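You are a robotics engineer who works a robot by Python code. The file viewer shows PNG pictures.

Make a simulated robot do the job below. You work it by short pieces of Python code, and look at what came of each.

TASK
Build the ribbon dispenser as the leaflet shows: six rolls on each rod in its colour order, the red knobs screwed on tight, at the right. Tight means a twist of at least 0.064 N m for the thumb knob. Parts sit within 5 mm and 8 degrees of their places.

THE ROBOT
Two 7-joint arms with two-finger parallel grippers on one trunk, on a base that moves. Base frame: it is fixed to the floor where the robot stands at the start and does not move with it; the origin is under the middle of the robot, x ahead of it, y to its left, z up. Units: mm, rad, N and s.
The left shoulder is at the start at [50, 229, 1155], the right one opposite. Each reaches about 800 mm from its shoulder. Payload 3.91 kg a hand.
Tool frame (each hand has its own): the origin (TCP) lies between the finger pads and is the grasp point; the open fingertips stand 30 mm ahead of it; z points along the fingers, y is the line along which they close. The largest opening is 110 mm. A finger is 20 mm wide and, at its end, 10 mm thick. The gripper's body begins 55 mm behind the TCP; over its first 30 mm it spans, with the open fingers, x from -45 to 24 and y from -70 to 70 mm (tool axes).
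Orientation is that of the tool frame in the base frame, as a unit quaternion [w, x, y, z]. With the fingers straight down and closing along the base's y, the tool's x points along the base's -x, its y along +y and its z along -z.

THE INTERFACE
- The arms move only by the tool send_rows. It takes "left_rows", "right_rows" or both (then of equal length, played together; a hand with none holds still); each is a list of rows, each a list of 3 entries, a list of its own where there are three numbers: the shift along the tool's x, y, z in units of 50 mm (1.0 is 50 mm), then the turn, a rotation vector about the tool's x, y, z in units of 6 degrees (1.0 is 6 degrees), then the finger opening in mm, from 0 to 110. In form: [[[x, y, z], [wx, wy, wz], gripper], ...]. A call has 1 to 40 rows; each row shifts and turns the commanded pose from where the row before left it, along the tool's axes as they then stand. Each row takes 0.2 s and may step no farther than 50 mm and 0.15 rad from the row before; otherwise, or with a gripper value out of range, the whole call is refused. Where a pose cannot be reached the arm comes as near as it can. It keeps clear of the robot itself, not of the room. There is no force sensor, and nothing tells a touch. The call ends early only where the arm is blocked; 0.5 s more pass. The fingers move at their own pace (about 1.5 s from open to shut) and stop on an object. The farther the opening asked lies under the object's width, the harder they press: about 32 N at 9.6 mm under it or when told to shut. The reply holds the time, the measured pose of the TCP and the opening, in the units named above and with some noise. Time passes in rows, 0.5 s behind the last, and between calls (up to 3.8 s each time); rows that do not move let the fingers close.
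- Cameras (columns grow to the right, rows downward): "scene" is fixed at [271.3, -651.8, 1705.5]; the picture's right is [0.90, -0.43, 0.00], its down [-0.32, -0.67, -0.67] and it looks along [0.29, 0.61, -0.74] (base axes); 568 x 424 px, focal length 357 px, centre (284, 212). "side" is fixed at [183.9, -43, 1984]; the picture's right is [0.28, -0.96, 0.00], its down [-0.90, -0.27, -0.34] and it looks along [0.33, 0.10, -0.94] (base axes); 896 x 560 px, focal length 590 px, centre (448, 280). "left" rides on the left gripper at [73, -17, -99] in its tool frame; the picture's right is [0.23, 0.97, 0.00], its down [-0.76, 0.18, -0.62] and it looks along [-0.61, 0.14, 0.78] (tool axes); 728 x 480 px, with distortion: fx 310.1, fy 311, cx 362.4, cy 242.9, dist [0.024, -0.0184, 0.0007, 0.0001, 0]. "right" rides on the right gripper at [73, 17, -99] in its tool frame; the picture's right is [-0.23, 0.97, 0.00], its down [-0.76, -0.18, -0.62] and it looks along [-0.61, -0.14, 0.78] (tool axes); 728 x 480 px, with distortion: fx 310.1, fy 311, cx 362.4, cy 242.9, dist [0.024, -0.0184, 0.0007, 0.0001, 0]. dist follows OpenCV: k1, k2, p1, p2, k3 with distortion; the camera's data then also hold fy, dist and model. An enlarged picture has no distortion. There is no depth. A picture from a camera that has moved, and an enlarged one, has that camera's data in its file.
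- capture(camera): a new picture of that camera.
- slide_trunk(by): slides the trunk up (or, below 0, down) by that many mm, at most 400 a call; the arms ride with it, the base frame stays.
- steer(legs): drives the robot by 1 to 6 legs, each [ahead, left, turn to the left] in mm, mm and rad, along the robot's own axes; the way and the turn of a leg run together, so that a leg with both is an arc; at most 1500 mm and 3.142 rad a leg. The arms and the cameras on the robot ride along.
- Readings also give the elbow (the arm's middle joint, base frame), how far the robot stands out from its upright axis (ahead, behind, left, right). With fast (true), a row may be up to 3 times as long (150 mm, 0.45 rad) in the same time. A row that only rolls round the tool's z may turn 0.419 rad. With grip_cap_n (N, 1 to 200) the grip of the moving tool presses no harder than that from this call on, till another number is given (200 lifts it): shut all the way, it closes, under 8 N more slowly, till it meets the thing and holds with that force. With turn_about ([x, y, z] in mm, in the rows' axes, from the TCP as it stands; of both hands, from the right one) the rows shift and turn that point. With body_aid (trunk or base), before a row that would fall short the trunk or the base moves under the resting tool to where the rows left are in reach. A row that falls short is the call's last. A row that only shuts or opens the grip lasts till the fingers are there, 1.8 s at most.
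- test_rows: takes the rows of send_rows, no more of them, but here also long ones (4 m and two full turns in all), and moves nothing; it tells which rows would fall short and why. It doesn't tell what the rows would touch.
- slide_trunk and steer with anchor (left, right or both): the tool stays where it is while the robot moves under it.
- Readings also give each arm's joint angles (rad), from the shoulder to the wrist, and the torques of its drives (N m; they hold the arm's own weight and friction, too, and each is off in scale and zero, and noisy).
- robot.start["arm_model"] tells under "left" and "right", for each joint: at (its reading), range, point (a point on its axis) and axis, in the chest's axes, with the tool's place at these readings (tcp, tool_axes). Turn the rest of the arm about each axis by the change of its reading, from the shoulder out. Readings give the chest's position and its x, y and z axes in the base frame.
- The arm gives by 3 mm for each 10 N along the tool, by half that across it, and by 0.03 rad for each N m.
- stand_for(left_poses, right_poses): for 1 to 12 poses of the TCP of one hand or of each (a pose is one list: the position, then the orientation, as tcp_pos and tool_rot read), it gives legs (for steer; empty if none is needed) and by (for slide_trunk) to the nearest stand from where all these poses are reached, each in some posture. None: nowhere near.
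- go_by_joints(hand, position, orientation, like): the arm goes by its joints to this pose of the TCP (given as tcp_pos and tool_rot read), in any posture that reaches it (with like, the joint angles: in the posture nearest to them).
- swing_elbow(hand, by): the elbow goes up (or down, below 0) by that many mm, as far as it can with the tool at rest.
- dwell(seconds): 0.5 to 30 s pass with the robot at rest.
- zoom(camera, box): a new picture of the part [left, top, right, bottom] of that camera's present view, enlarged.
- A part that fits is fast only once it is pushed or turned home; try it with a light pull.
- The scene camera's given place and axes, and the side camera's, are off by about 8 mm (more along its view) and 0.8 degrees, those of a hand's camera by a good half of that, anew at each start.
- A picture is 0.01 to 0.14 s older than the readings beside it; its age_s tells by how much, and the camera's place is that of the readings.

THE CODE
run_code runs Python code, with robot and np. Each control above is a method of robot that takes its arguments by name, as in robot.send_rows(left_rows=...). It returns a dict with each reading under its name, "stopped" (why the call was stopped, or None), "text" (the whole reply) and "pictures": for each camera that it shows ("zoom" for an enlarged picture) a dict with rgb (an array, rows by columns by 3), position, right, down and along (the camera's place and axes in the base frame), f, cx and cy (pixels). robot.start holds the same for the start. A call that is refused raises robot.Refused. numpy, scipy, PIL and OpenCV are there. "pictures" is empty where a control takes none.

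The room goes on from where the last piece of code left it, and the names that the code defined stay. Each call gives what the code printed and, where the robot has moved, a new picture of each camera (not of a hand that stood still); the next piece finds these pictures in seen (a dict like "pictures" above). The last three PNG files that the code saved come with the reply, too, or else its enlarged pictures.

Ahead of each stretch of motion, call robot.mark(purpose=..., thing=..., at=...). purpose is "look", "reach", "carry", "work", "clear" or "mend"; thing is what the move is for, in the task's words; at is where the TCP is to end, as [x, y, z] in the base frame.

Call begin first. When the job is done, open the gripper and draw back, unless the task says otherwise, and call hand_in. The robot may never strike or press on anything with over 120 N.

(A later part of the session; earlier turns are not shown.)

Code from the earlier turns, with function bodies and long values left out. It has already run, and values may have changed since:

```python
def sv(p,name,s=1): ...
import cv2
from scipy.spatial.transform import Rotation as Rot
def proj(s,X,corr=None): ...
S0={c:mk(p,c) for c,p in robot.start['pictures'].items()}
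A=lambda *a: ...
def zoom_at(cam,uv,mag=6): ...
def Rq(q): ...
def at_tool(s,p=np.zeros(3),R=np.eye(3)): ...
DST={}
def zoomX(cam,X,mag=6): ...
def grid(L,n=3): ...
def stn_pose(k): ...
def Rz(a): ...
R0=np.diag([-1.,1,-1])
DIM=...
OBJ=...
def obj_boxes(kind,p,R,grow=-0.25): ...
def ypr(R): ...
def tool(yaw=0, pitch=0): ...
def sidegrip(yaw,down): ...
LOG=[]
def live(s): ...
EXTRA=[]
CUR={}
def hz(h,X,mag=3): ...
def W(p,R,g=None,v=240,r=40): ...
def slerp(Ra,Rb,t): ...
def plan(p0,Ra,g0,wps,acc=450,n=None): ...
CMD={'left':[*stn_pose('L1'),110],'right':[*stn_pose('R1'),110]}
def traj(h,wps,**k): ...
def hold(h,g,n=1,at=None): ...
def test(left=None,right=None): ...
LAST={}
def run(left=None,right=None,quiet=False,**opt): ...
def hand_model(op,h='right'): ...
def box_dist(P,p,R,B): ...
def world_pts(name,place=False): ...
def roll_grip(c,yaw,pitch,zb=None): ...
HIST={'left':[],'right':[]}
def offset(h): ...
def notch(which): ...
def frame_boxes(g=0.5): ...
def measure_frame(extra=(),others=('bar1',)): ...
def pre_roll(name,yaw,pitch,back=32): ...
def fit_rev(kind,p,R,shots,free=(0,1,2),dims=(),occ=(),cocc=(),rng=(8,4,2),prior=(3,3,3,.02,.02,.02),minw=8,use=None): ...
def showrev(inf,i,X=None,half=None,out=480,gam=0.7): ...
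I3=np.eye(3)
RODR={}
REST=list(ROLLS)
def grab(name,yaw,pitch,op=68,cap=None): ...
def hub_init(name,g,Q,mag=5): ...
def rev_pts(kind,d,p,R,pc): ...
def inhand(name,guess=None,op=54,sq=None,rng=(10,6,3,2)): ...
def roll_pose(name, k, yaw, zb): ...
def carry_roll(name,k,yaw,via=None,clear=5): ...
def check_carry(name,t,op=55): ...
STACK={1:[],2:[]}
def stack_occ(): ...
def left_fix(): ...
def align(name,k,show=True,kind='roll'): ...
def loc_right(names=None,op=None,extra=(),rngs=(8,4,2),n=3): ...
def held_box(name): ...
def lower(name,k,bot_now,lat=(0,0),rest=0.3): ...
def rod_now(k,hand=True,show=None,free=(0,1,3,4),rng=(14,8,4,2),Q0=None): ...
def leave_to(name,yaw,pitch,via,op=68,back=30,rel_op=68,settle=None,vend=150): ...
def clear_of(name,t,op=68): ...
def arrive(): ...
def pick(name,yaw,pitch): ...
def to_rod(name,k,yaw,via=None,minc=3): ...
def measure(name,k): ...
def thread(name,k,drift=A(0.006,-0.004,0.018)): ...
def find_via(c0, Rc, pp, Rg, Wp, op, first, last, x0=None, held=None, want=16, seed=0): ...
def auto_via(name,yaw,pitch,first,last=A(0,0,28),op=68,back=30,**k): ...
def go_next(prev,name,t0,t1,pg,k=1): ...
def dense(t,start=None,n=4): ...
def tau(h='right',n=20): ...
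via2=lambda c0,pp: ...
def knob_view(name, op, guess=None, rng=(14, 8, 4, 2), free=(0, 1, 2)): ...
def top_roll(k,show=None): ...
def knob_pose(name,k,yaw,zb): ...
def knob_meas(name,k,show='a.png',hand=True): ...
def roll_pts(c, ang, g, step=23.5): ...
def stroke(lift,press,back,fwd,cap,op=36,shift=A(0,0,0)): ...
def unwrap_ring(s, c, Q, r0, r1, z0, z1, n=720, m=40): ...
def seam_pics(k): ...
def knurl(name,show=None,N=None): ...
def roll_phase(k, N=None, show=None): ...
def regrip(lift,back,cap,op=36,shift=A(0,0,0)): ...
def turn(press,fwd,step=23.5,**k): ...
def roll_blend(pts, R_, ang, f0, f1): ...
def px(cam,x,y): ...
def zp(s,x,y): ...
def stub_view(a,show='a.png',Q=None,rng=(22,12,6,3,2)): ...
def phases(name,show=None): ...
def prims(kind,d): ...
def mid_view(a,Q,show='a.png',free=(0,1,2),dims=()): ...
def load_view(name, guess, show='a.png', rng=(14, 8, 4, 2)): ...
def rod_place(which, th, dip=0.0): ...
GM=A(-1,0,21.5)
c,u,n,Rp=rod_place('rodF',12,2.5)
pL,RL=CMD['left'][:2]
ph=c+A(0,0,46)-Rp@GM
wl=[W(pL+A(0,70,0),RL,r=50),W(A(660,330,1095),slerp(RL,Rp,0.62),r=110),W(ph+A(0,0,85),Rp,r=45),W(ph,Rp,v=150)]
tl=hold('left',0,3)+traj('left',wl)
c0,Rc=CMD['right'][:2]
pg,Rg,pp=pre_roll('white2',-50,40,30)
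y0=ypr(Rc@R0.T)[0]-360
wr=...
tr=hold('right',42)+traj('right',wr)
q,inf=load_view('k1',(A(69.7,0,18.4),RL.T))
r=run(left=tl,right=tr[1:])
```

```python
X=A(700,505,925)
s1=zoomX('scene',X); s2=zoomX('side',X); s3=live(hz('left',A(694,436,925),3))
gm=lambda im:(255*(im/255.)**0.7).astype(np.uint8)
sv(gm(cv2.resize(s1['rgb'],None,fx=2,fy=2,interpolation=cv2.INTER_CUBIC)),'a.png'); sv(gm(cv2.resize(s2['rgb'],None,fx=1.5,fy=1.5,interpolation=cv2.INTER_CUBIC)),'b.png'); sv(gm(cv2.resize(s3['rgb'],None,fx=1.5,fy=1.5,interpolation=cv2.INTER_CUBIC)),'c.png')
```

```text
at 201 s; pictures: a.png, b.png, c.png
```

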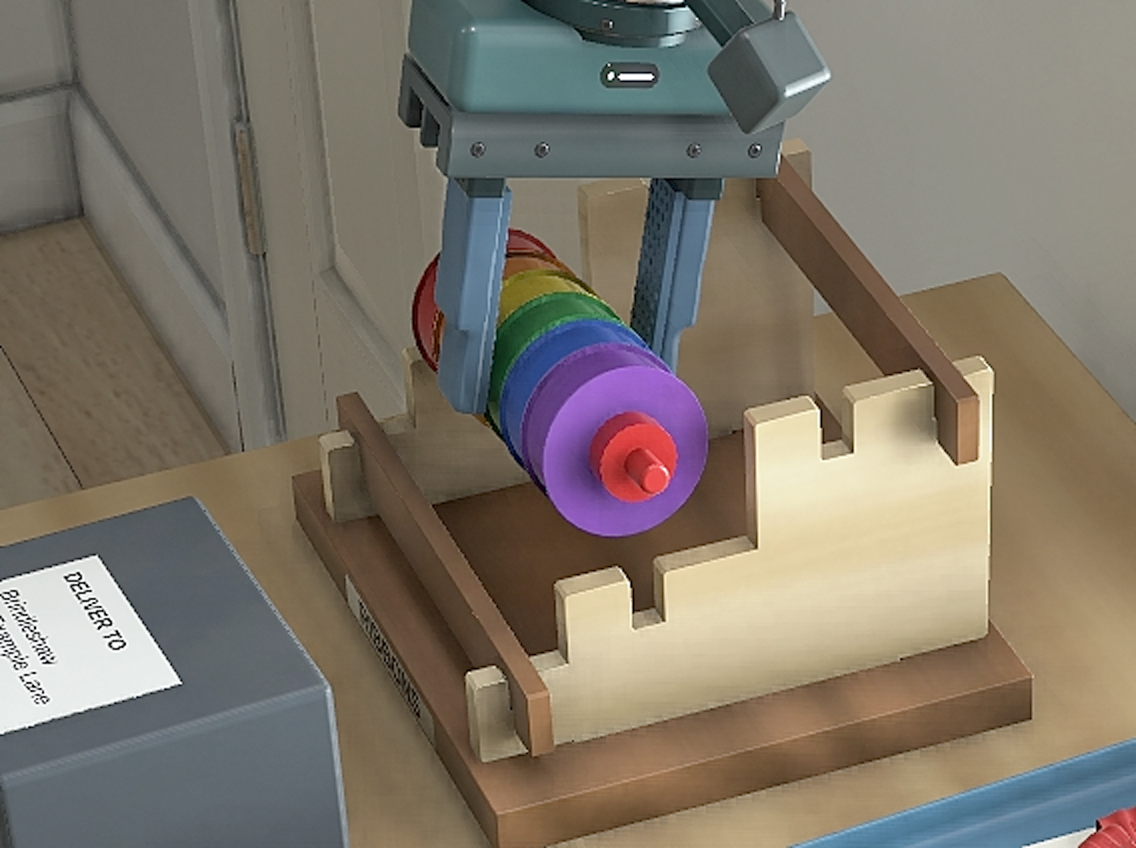

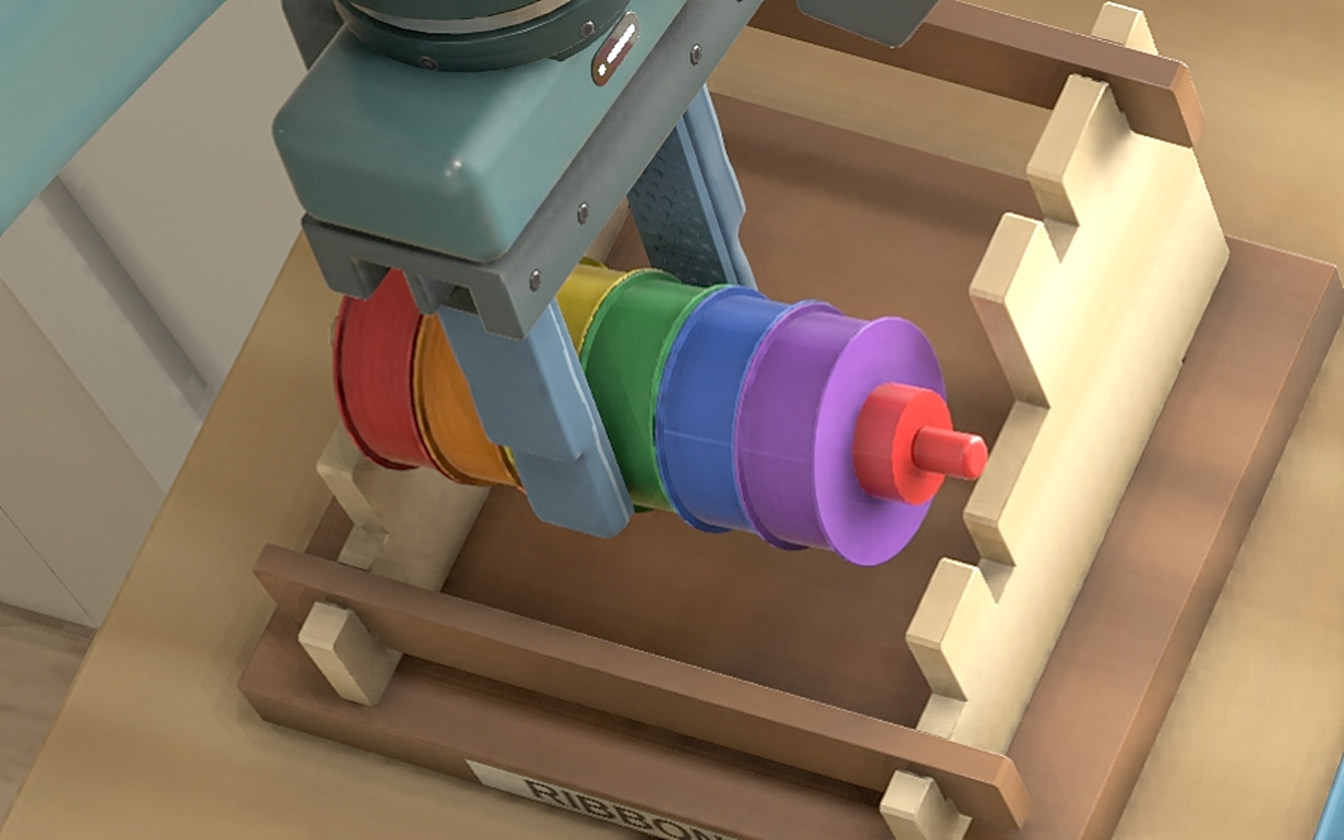

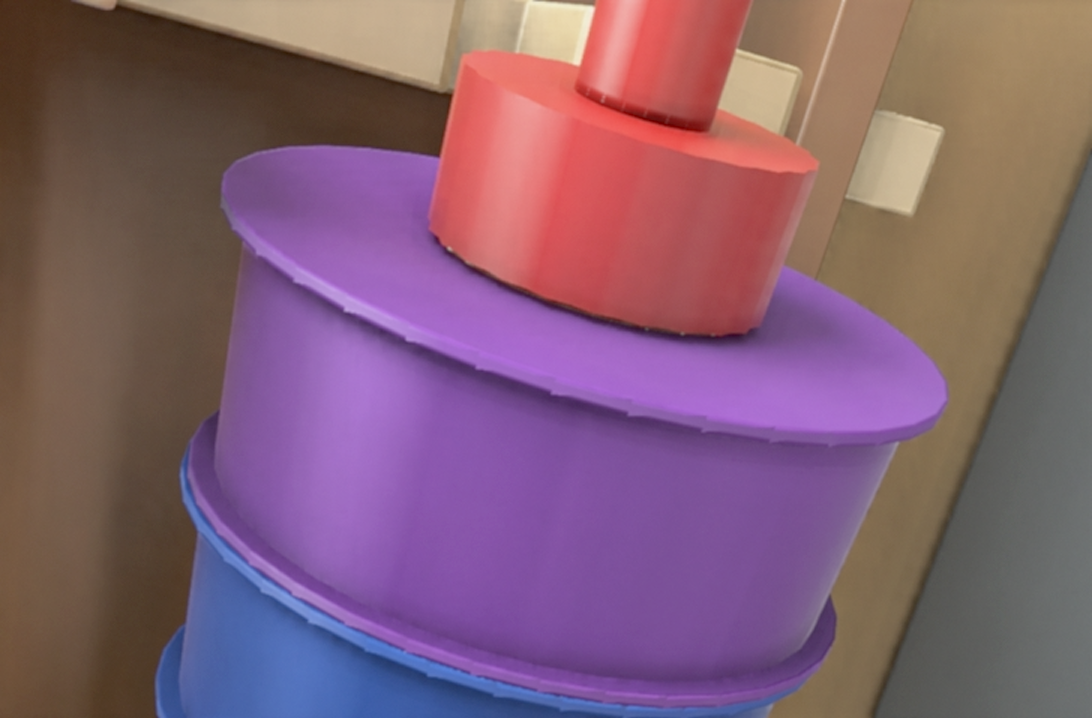

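```python
def axis_frame(z):
    z=z/np.linalg.norm(z); x=A(1,0,0)-z*z[0]; x/=np.linalg.norm(x); return np.stack([x,np.cross(z,x),z],1)
def rolls_box(c,z): Q=axis_frame(z); return [(c,Q@Rz(a),A(-29,-12,-66),A(29,12,61)) for a in(0,45,90,135)]+[(c,Q@Rz(a),A(-14,-6,-70),A(14,6,86)) for a in(0,45,90,135)]
def left_boxes(op): 
    p,R=stn_pose(CUR['left']); return [(p,R,lo-1.5,hi+1.5) for lo,hi in hand_model(op,'left')]
p_,R_=stn_pose(CUR['left'])
sh=measure_frame(extra=left_boxes(53)+rolls_box(p_+R_@GM,R_[:,0]),others=('bar1','bar2'))
print(notch('rodF'),notch('rodR'))
_prC=prims
def prims(kind,d):
    if kind=='end': # outer rim of the first roll; origin at its outer face, z toward the knob
        return [('c',0.2,27.8,'b',72),('s',3,17,26.3,6)],[(1.5,119,25.5)]
    return _prC(kind,d)
DIM['end']={}
LOADM={}
def rod_meas(which,show='a.png',guess=None):
    p_,R_=stn_pose(CUR['left']); op=LAST['left_opening']; hb=left_boxes(op); fb=frame_boxes(0.8)+[b for o in('bar1','bar2') for b in obj_boxes(*OBJ[o],1)]+EXTRA
    c,u,n,_=rod_place(which,0); F=np.stack([n,-u,np.cross(n,-u)],1)
    # knob in the hand
    gk,Qk=LOADM.get('k',(A(69.6,0.5,20),axis_frame(A(0,0,1))[:, [1,2,0]].T*0+np.array([[0,0,1.],[0,-1,0],[1,0,0]])))
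    s=[at_tool(zoom_at('left',proj(at_tool(S0['left']),gk),4.5))]
    gk,Qk,_,inf0=fit_rev('knob',gk,Qk,s,free=range(6),rng=(14,8,4,2),prior=(4,4,4,.02,.02,.02)); LOADM['k']=(gk,Qk)
    q0,Q0=p_+R_@gk,R_@Qk; X=q0-Q0[:,2]*50; sh=[zoomX('scene',X),zoomX('side',X)]
    q,Q,_,inf=fit_rev('knob',q0,Q0,sh,free=(0,1,2),occ=hb+fb,rng=(12,6,3,2),prior=(4,4,4,.01,.01,.01))
    DST[CUR['left']][:3]+=q-q0; hb=left_boxes(op)
    e0=q-Q0[:,2]*133.2-A(0,0,0.8)
    e,Qe,_,infe=fit_rev('end',e0,Q0,sh,free=(0,1,2),occ=hb+fb,rng=(12,6,3,2),prior=(3,1,3,.01,.01,.01))
    e=e+A(0,0,0.8); ax=(q-e)/np.linalg.norm(q-e)
    a,b=notch(which); a=a+A(0,0,4.94); b=b+A(0,0,4.94)
    pin=q+ax*5; col=q-ax*137.45; stub=col-ax*5
    gap=np.linalg.norm(b-a)-DIM['panel']['t']
    out=dict(knob_face=q,ax=ax,pin=(pin-b)@F,stub=(stub-a)@F,gapK=((q-b)@F)[1]-DIM['panel']['t']/2,gapC=-((col-a)@F)[1]-DIM['panel']['t']/2,F=F)
    print('in hand',gk,np.degrees(Qk[1:,2]),inf0['mad'],'| axis by ends',np.degrees(ax@F)[[0,2]],'by knob',np.degrees(Q0[:,2]@F)[[0,2]],'len',np.linalg.norm(q-e).round(1),inf['n'],inf['mad'],infe['n'],infe['mad'])
    print('pin: back %.2f up %.2f | stub: back %.2f up %.2f | gap at knob %.2f, at collar %.2f (inner width %.2f)'%(out['pin'][0],out['pin'][2],out['stub'][0],out['stub'][2],out['gapK'],out['gapC'],gap))
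    if show: sv(grid([showrev(inf,0,q,28),showrev(inf,1,q,28),showrev(inf0,0,half=22),showrev(infe,0,e,40),showrev(infe,1,e,40)]),show)
    return out
EXTRA=[]
M=rod_meas('rodF')
```

```text
base [-0.24 -0.57  0.  ] [0.1 0.  0. ] [54, 208, 244, 279, 284, 283, 104, 243] [0.45, 0.54, 0.27, 0.6, 0.39, 0.62, 0.27, 0.53]
pan1 [-0.62 -0.34  0.8 ] [-0.36 -0.04  0.3 ] [55, 77, 14, 75, 55, 81, 22, 81] [0.32, 0.18, 0.4, 0.33, 0.31, 0.26, 0.49, 0.25]
pan2 [-0.18 -0.11  0.67] [-0.38 -0.2   0.11] [152, 244, 208, 243, 183, 243, 155, 245] [0.35, 0.43, 0.27, 0.46, 0.29, 0.5, 0.27, 0.42]
[array([697.19, 578.82, 896.61]), array([693.4 , 431.78, 896.4 ])] [array([762.79, 576.33, 942.38]), array([758.88, 429.43, 942.35])]
in hand [70.49 -1.12 14.66] [-0.34 -4.66] [0.17] | axis by ends [1.09 7.33] by knob [1.05 7.27] len 131.8 [87, 81] [0.25, 0.26] [23, 19] [0.52, 0.52]
pin: back 2.05 up 51.56 | stub: back -0.76 up 32.69 | gap at knob -2.01, at collar 4.06 (inner width 138.35)
at 201 s; pictures: a.png
```

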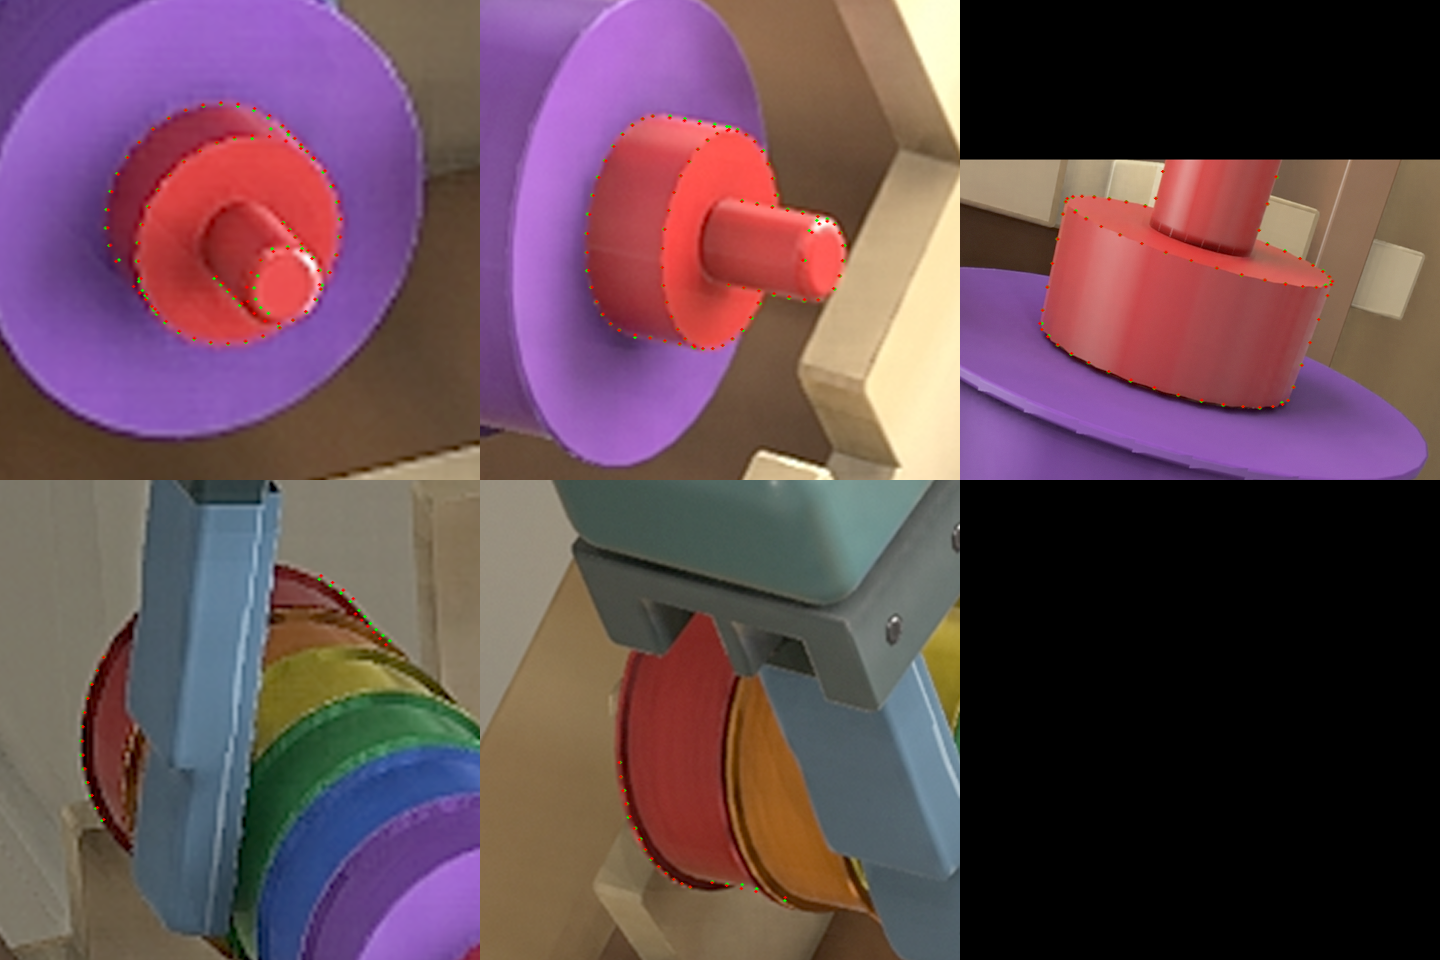

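```python
def rod_cmd(M,which,up,alpha,gapC,back=(0,0),c0=None):
    # hand command that puts the stub `up` over its seat, the knob end alpha degrees higher, the collar gapC off the left panel
    F=M['F']; a,b=notch(which); a=a+A(0,0,4.94); n,u,upv=F[:,0],-F[:,1],F[:,2]; al=np.radians(alpha)
    ax=u*np.cos(al)+upv*np.sin(al)+n*(back[1]-back[0])/147; ax/=np.linalg.norm(ax)
    col=a+u*(DIM['panel']['t']/2+gapC)+upv*(up+5*np.sin(al))+n*back[0]; q=col+ax*137.45
    v=np.cross(M['ax'],ax); S=Rot.from_rotvec(v/max(np.linalg.norm(v),1e-9)*np.arcsin(np.linalg.norm(v))).as_matrix()
    c,Rc=c0 or CMD['left'][:2]; p_,R_=stn_pose(CUR['left'])
    return c+(q+S@(p_-M['knob_face'])-p_),S@Rc
p1,R1=rod_cmd(M,'rodF',30,3.5,3.0); p2,R2=rod_cmd(M,'rodF',20.3,3.5,3.0); print(p1-CMD['left'][0],p2-CMD['left'][0])
t=traj('left',[W(p1,R1,v=60,r=3),W(p2,R2,v=25)])
r=run(left=t); print(r['left_elbow']); M=rod_meas('rodF')
```

```text
[-0.65 -0.78 -7.47] [ -0.65  -0.76 -17.17]
L93 t 202.3 pos [699.1 504.5 949.4] err [-0.64 -0.45 -1.93] rot err [-0.01 -0.18  0.1 ] open 53.0 q [1.532, 1.044, -1.705, 1.162, 1.641, -1.618, 1.794] tau [12.09, 0.07, 5.86, -0.53, 0.11, -0.18, 0.03] chest z 1190.9
[444.6, 556.3, 1180.9]
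in hand [70.5  -1.12 14.69] [-0.33 -4.83] [0.13] | axis by ends [0.15 3.41] by knob [0.11 3.31] len 131.7 [87, 83] [0.27, 0.35] [22, 17] [0.28, 0.24]
pin: back -0.84 up 31.82 | stub: back -1.23 up 23.05 | gap at knob -2.41, at collar 3.55 (inner width 138.35)
at 202 s; pictures: scene, left, side, a.png
```

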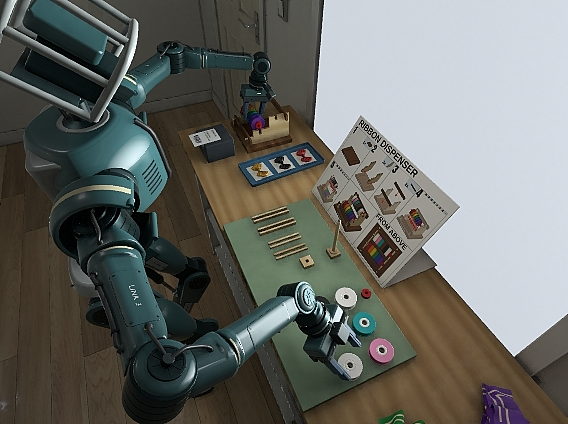

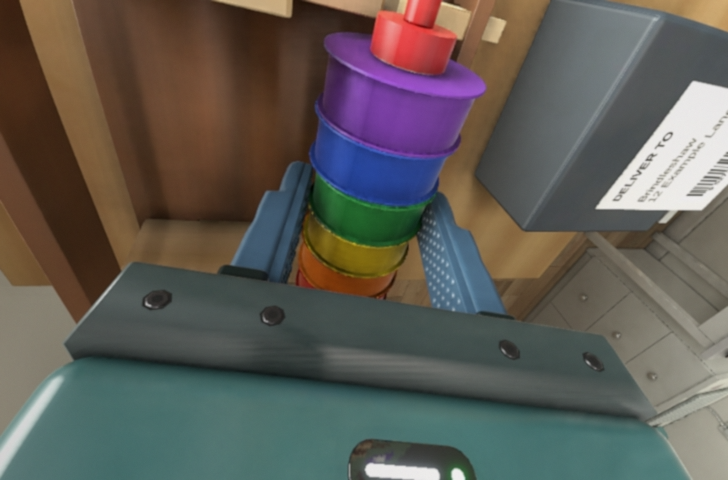

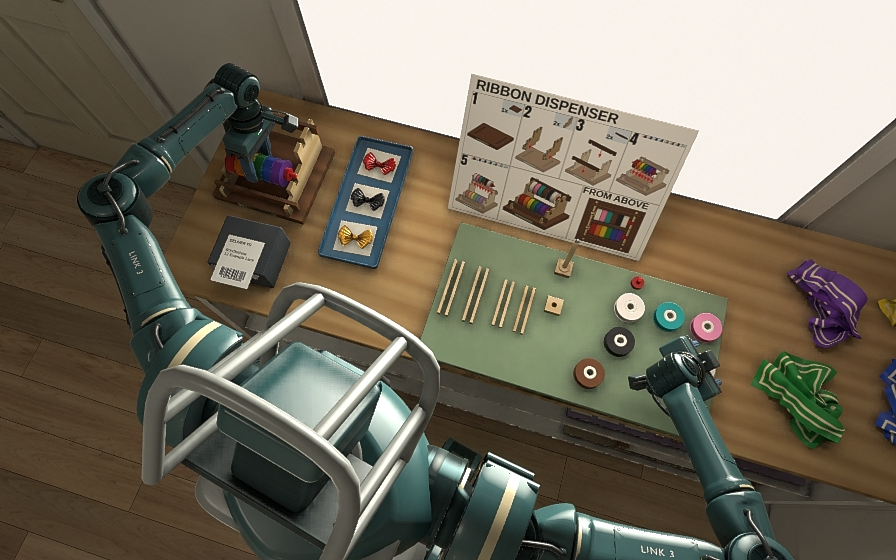

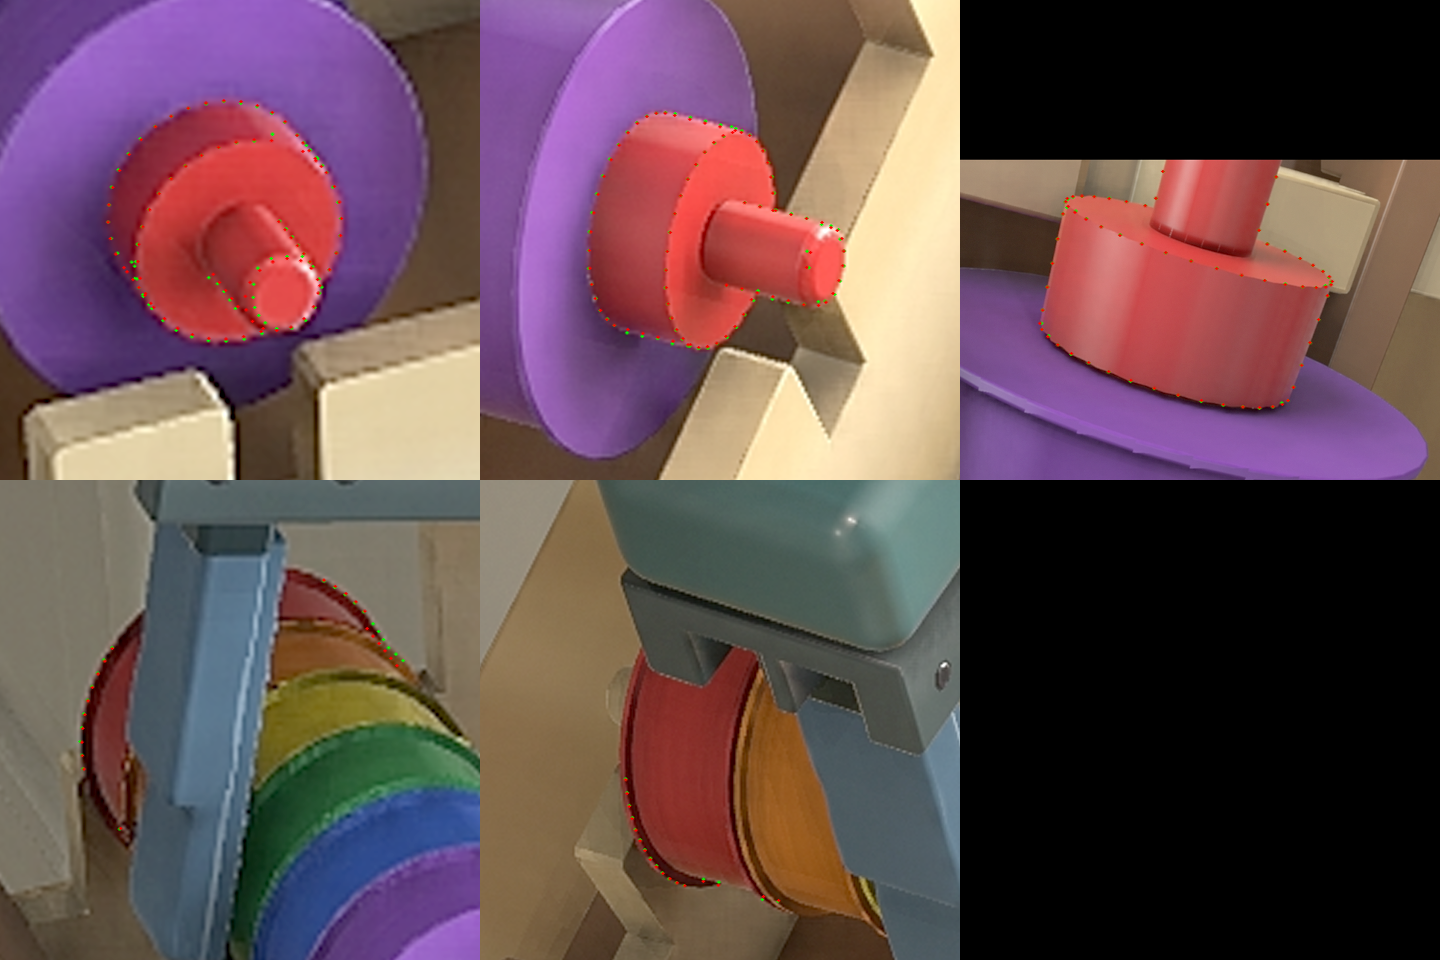

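```python
p1,R1=rod_cmd(M,'rodF',20.5,3.4,2.8); p2,R2=rod_cmd(M,'rodF',20.0,3.4,-0.7); print(p1-CMD['left'][0],p2-CMD['left'][0])
t=traj('left',[W(p1,R1,v=20,r=1),W(p2,R2,v=12)])
r=run(left=t); M=rod_meas('rodF')
```

```text
[ 1.05  0.72 -2.56] [ 1.14  4.22 -3.06]
L94 t 203.2 pos [699.9 510.5 945.9] err [-0.98  1.34 -2.37] rot err [-0.02 -0.17  0.25] open 53.0 q [1.525, 1.042, -1.703, 1.141, 1.641, -1.611, 1.775] tau [11.8, 0.11, 6.42, -0.37, 0.12, -0.19, 0.0] chest z 1190.9
in hand [70.51 -1.12 14.63] [-0.35 -4.9 ] [0.14] | axis by ends [0.05 3.33] by knob [0.15 3.37] len 131.8 [82, 84] [0.23, 0.36] [21, 18] [0.65, 0.2]
pin: back -0.01 up 28.27 | stub: back -0.13 up 19.71 | gap at knob 1.44, at collar -0.31 (inner width 138.35)
at 203 s; pictures: scene, left, side, a.png
```

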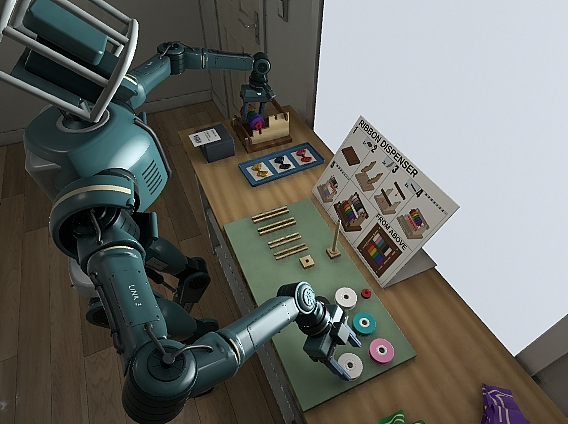

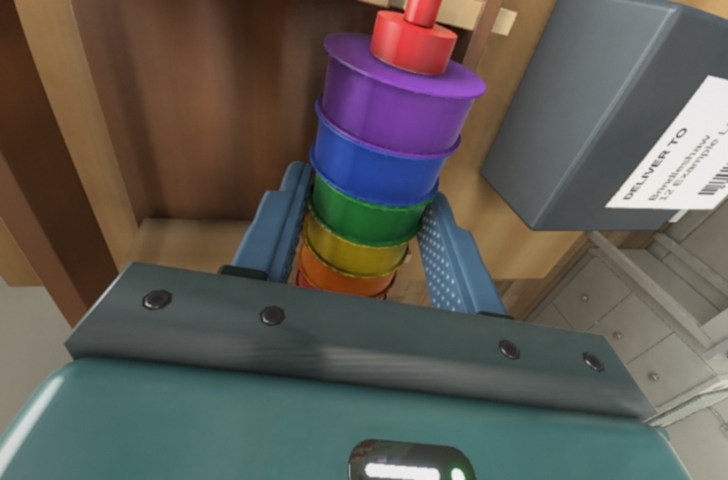

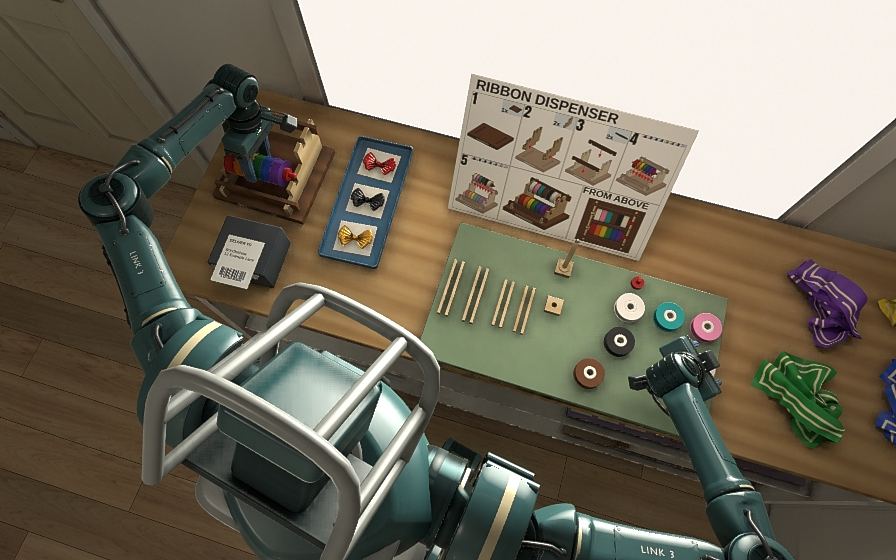

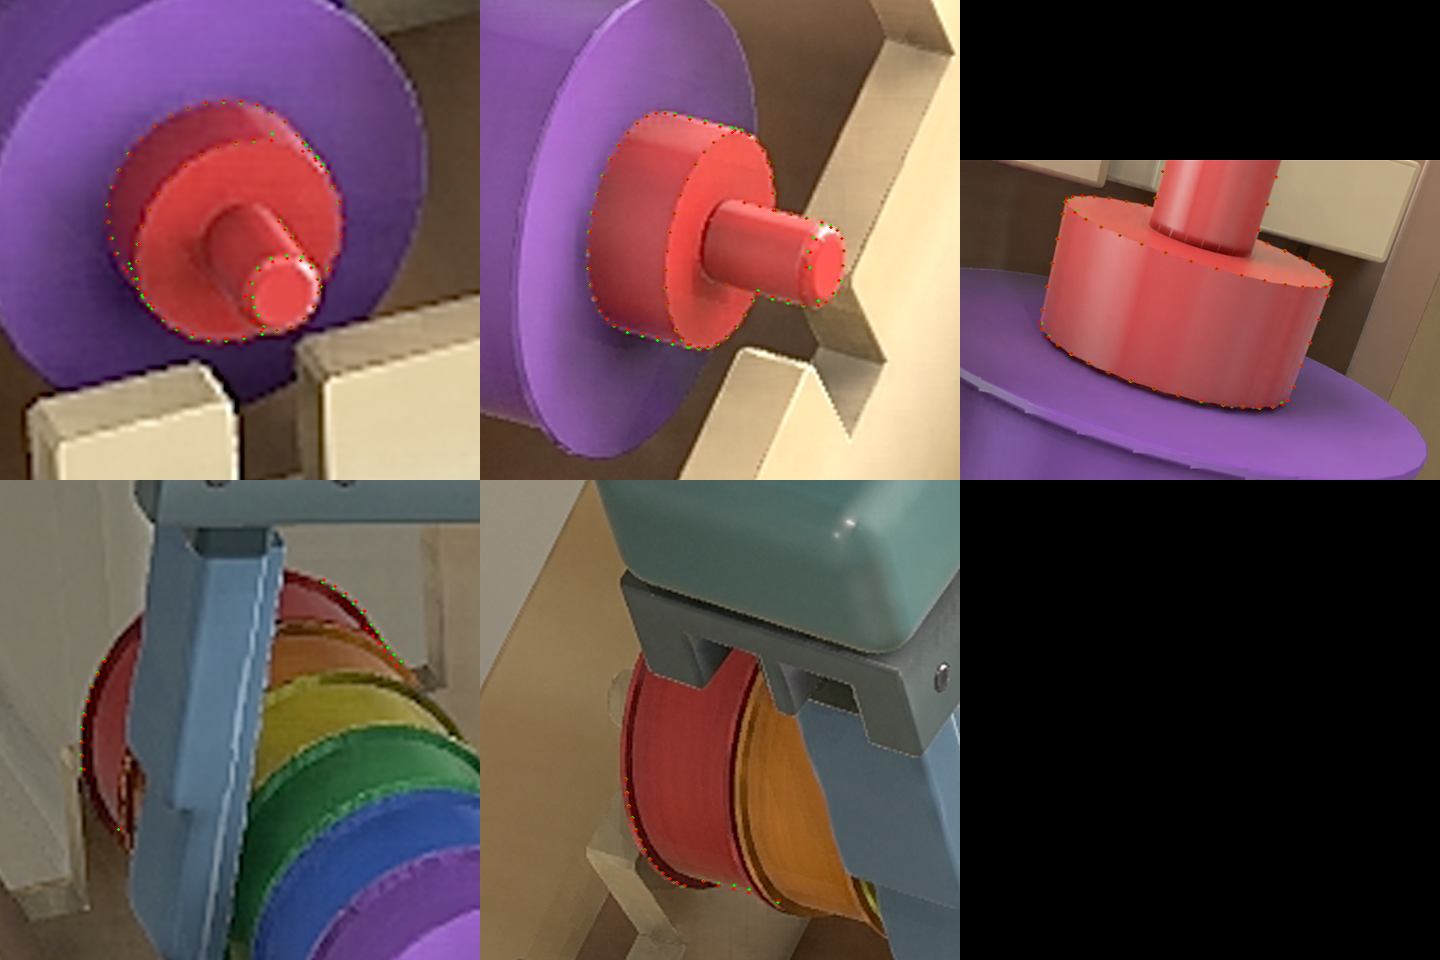

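```python
def box_pts(B,step=3):
    L=[]
    for p,R,lo,hi in B:
        g=[np.linspace(lo[i],hi[i],max(2,int((hi[i]-lo[i])/step)+1)) for i in range(3)]; P=np.stack(np.meshgrid(*g),-1).reshape(-1,3)
        k=((np.abs(P-lo)<1e-6)|(np.abs(P-hi)<1e-6)).any(1); L.append(P[k]@R.T+p)
    return np.vstack(L)
FP=box_pts(frame_boxes(0)+[b for o in('bar1','bar2') for b in obj_boxes(*OBJ[o],0)])
p1,R1=rod_cmd(M,'rodF',12,1.8,-0.2); p2,R2=rod_cmd(M,'rodF',-1.0,0,0.1); off=offset('left'); print(p1-CMD['left'][0],p2-CMD['left'][0],off)
for op in(53,62,66): print(op,box_dist(FP,p2+off,R2,hand_model(op,'left')).round(1))
t=traj('left',[W(p1,R1,v=18,r=3),W(p2,R2,v=25)])
r=run(left=t); M=rod_meas('rodF')
```

```text
[ 0.05 -0.72 -9.64] [  0.03  -1.67 -24.94] [-2.17 -1.65 -2.64]
53 [15.3 31.5 71.8 31.2 56.  46.5 43.4  4.1 30.4 67.2]
62 [15.3 31.5 71.8 31.2 56.  42.1 39.   4.1 30.4 67.9]
66 [15.3 31.5 71.8 31.2 56.  40.2 37.   4.1 30.4 68.2]
L95 t 205.1 pos [700.6 507.1 922.4] err [-0.3  -0.39 -0.93] rot err [-0.21 -0.23 -0.04] open 53.0 q [1.485, 1.016, -1.721, 1.148, 1.59, -1.569, 1.812] tau [12.74, 0.93, 5.79, 0.05, -0.01, -0.1, 0.02] chest z 1190.9
in hand [70.24 -1.29 14.56] [-0.86 -3.85] [0.24] | axis by ends [-0.16  0.05] by knob [ 0.11 -0.91] len 132.0 [31, 40] [0.32, 0.37] [10, 17] [0.78, 0.13]
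pin: back 0.86 up 0.13 | stub: back 1.27 up -0.00 | gap at knob 0.81, at collar 0.09 (inner width 138.35)
at 206 s; pictures: scene, left, side, a.png
```

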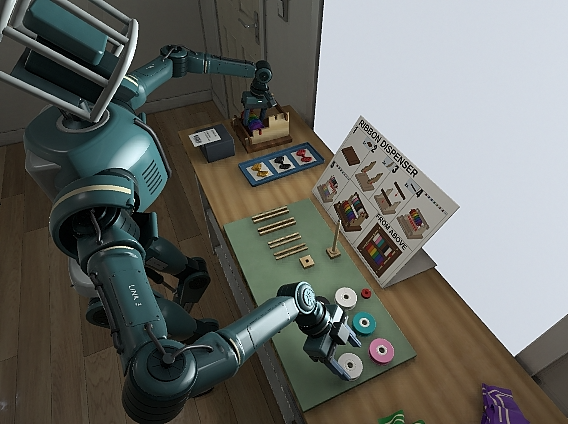

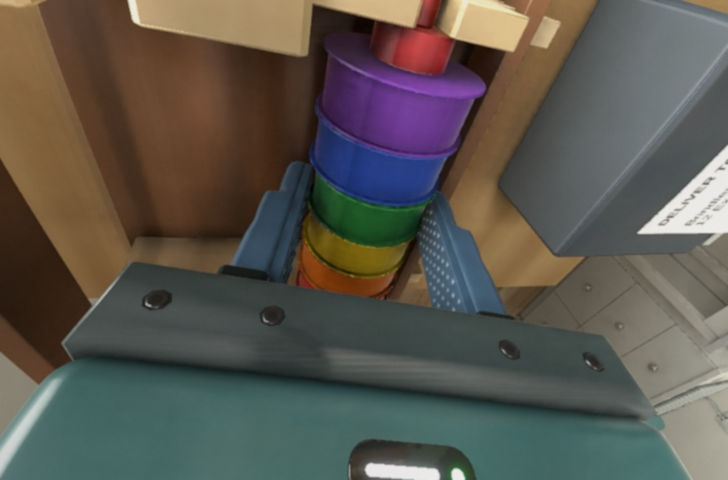

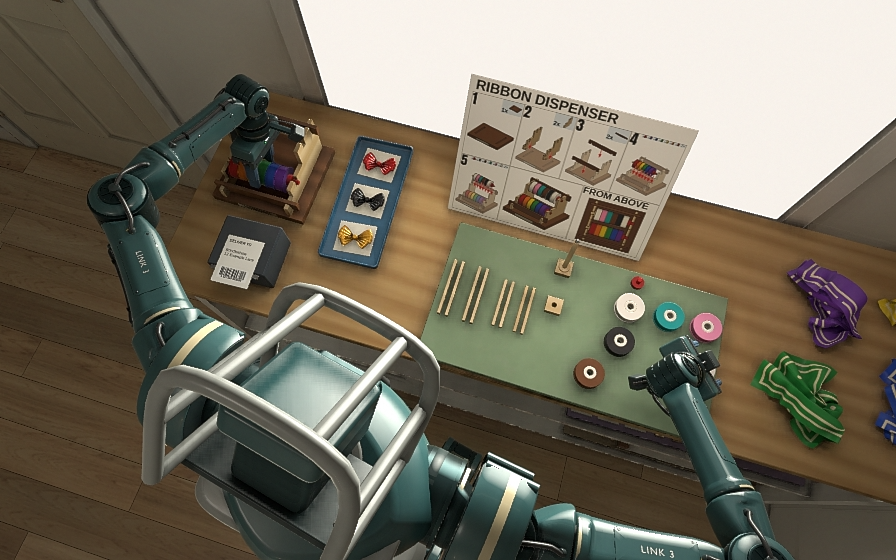

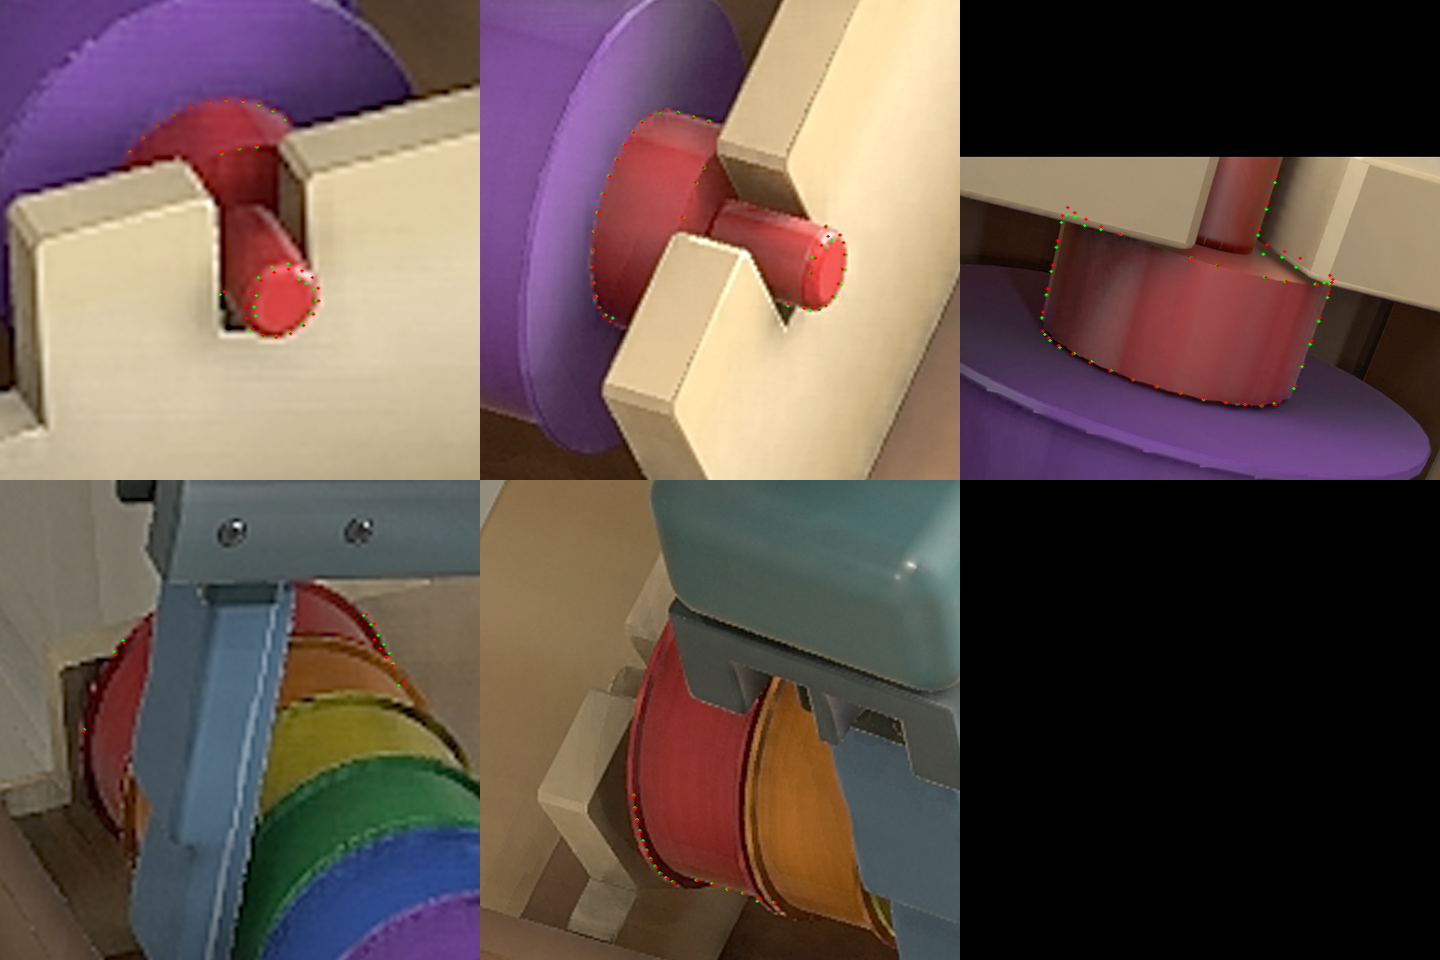

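```python
pL,RL=CMD['left'][:2]; Rw=sidegrip(-90,15); pw=A(640,150,1070)
wl=[W(pL-RL[:,2]*45,RL,62,v=120,r=15),W(pL+A(0,-10,120),RL,72,r=50),W(A(670,330,1085),slerp(RL,Rw,0.5),72,r=100),W(pw,Rw,72)]
tl=hold('left',62)+plan(pL,RL,62,wl); off=offset('left')
print([int(box_dist(FP,p+off,R,hand_model(g,'left')).min()) for p,R,g in dense(tl,n=2)]); tx=test(left=tl); print(tx); assert 'every' in tx
robot.mark(purpose='clear',thing='front rod with its six rolls',at=pw.tolist())
r=run(left=tl); print(r['left_elbow']); left_fix(); print(offset('left'))
X=A(700,505,905); s1=zoomX('scene',X); s2=zoomX('side',X)
sv(gm(cv2.resize(s1['rgb'],None,fx=1.6,fy=1.6,interpolation=cv2.INTER_CUBIC)),'a.png'); sv(gm(s2['rgb']),'b.png')
RODR[2]=I3; rod_now(2,show='c.png')
```

```text
[9, 12, 18, 26, 35, 37, 46, 55, 49, 52, 53, 56, 60, 69, 81, 96, 111, 127, 132, 135, 139, 144, 149, 152, 154, 152, 149, 144, 140, 135, 133, 132]
every row is in reach
L96 t 209.9 pos [ 641.2  149.3 1068.3] err [ 1.2 -0.7 -1.7] rot err [-0.18 -0.24  0.08] open 72.0 q [1.168, 1.023, -1.286, 1.799, 2.538, -0.703, 1.859] tau [11.02, 2.81, 7.67, 2.04, 0.71, 0.41, -0.05] chest z 1192.1
[441.6, 554.3, 1127.6]
[ 1.15 -1.17  0.75]
rod 2 tip off [-0.1 -0.1 -0. ] tilt [-0.06 -0.02] [76, 75, 58] [0.2, 0.33, 0.27]
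at 210 s; pictures: scene, left, side, a.png, b.png, c.png
```

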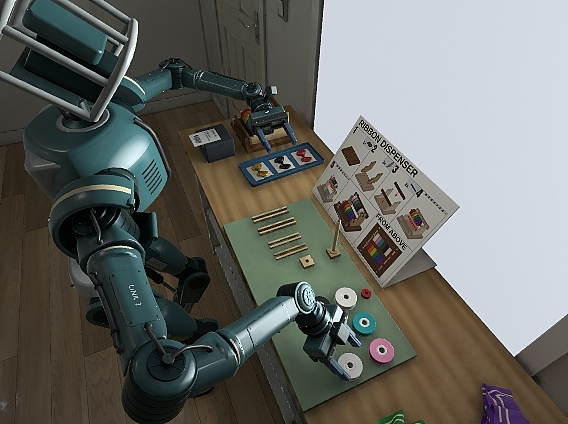

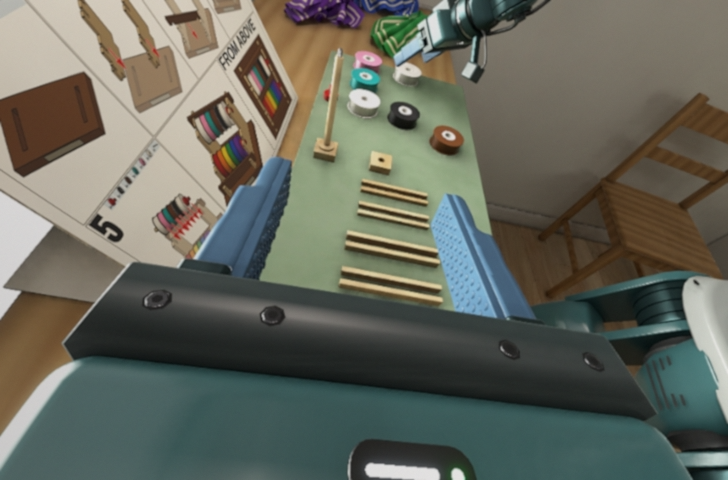

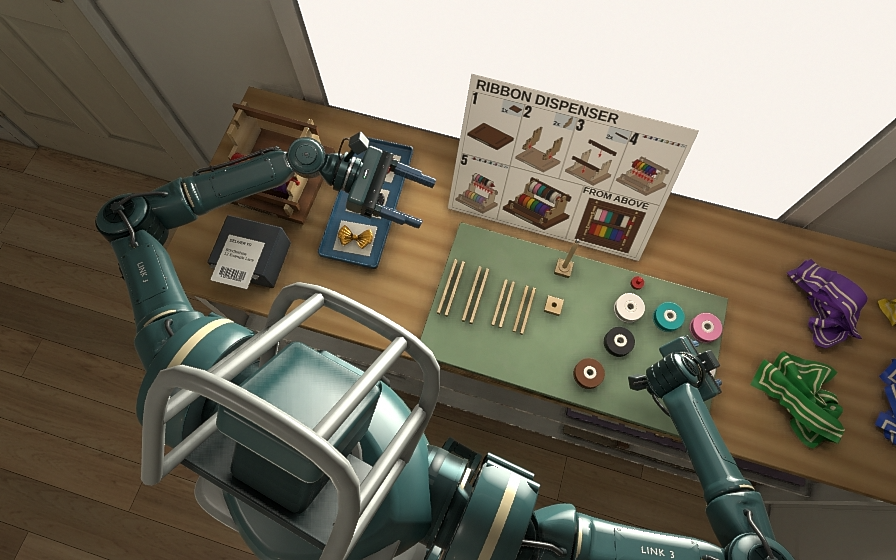

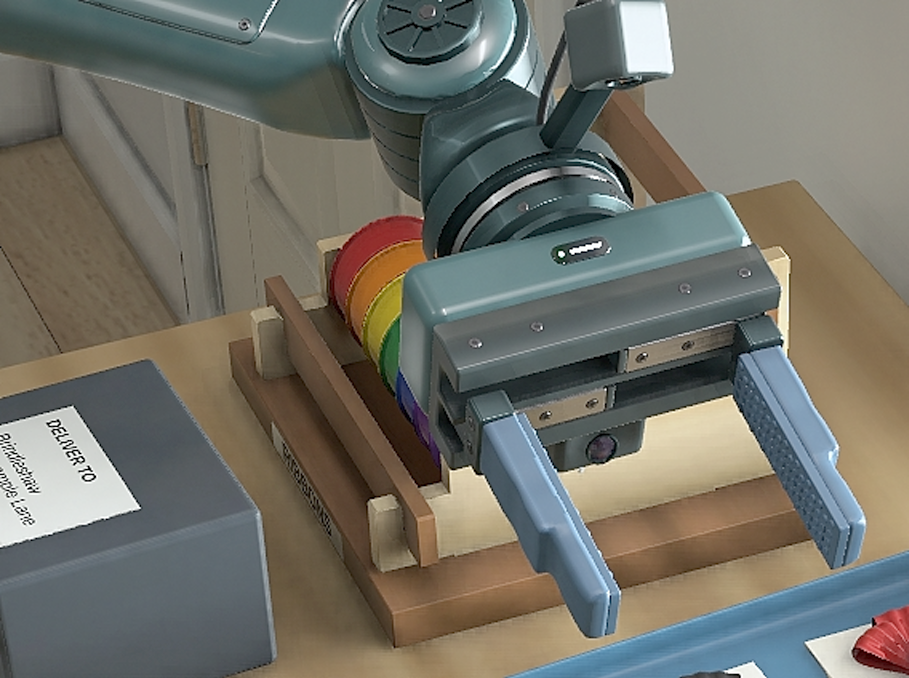

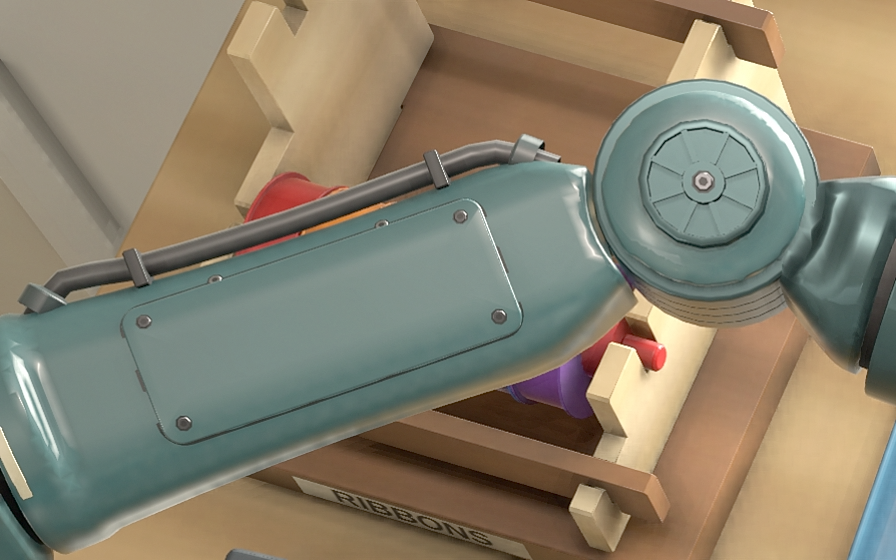

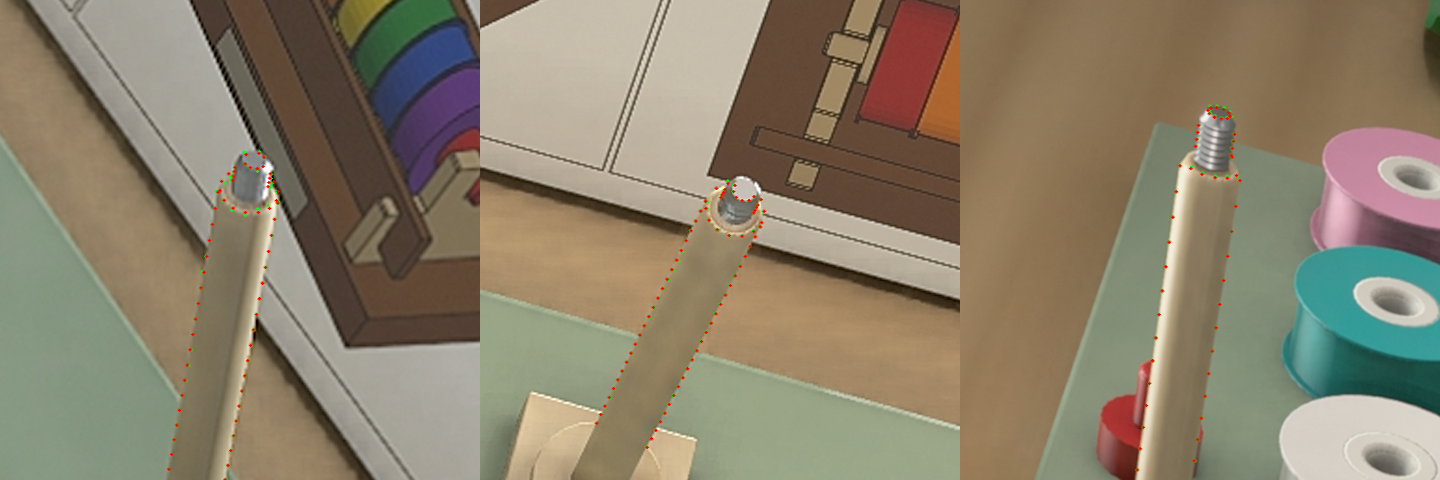

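```python
loc_right(rngs=(22,12,6,3,2)); print(offset('right'))
HIST['right']=HIST['right'][-1:]
robot.mark(purpose='reach',thing='white roll',at=roll_grip(OBJ['white2'][1],-50,40)[0].round(1).tolist())
DST[CUR['right']][:3]-=offset('right')*A(0.25,0.25,0)
pick('white2',-50,40)
t,pt,Rt=carry_roll('white2',2,-45); c=check_carry('white2',dense(t,tuple(CMD['right']),3)); print(c)
```

```text
R92 d [-0.54  2.04  1.99] [0.06 0.04 0.03] n 210 mad 0.27 tcp [ 530.96 -430.76  921.19]
[-0.64  3.9   0.93]
offset [-0.48  2.92  0.93]
R97 t 212.1 pos [ 532.1 -436.6  889.1] err [ 0.01  0.98 -0.23] rot err [-0.17 -0.07 -0.15] open 53.0 q [1.667, 1.328, -2.21, 1.873, -2.546, 1.009, -1.398] tau [8.43, -1.32, 5.15, 0.58, -0.56, 0.17, -0.05] chest z 1192.1
in hand white2 [-4.21 -0.22 20.88] d [-0.35 -0.22  2.73] axis dev [-0.26 -0.13] sq 0.5 [80, 67] [0.22, 0.13]
[22, 22, 22, 24, 27, 28, 32, 40, 49, 59, 70, 79, 90, 100, 111, 119, 127, 127, 117, 109, 103, 95, 82, 70, 57, 44, 31, 24, 18, 18, 16, 14, 12, 9, 6, 4]
at 212 s; pictures: scene, right, side, 899_zoom.png, 901_zoom.png, 902_zoom.png
```

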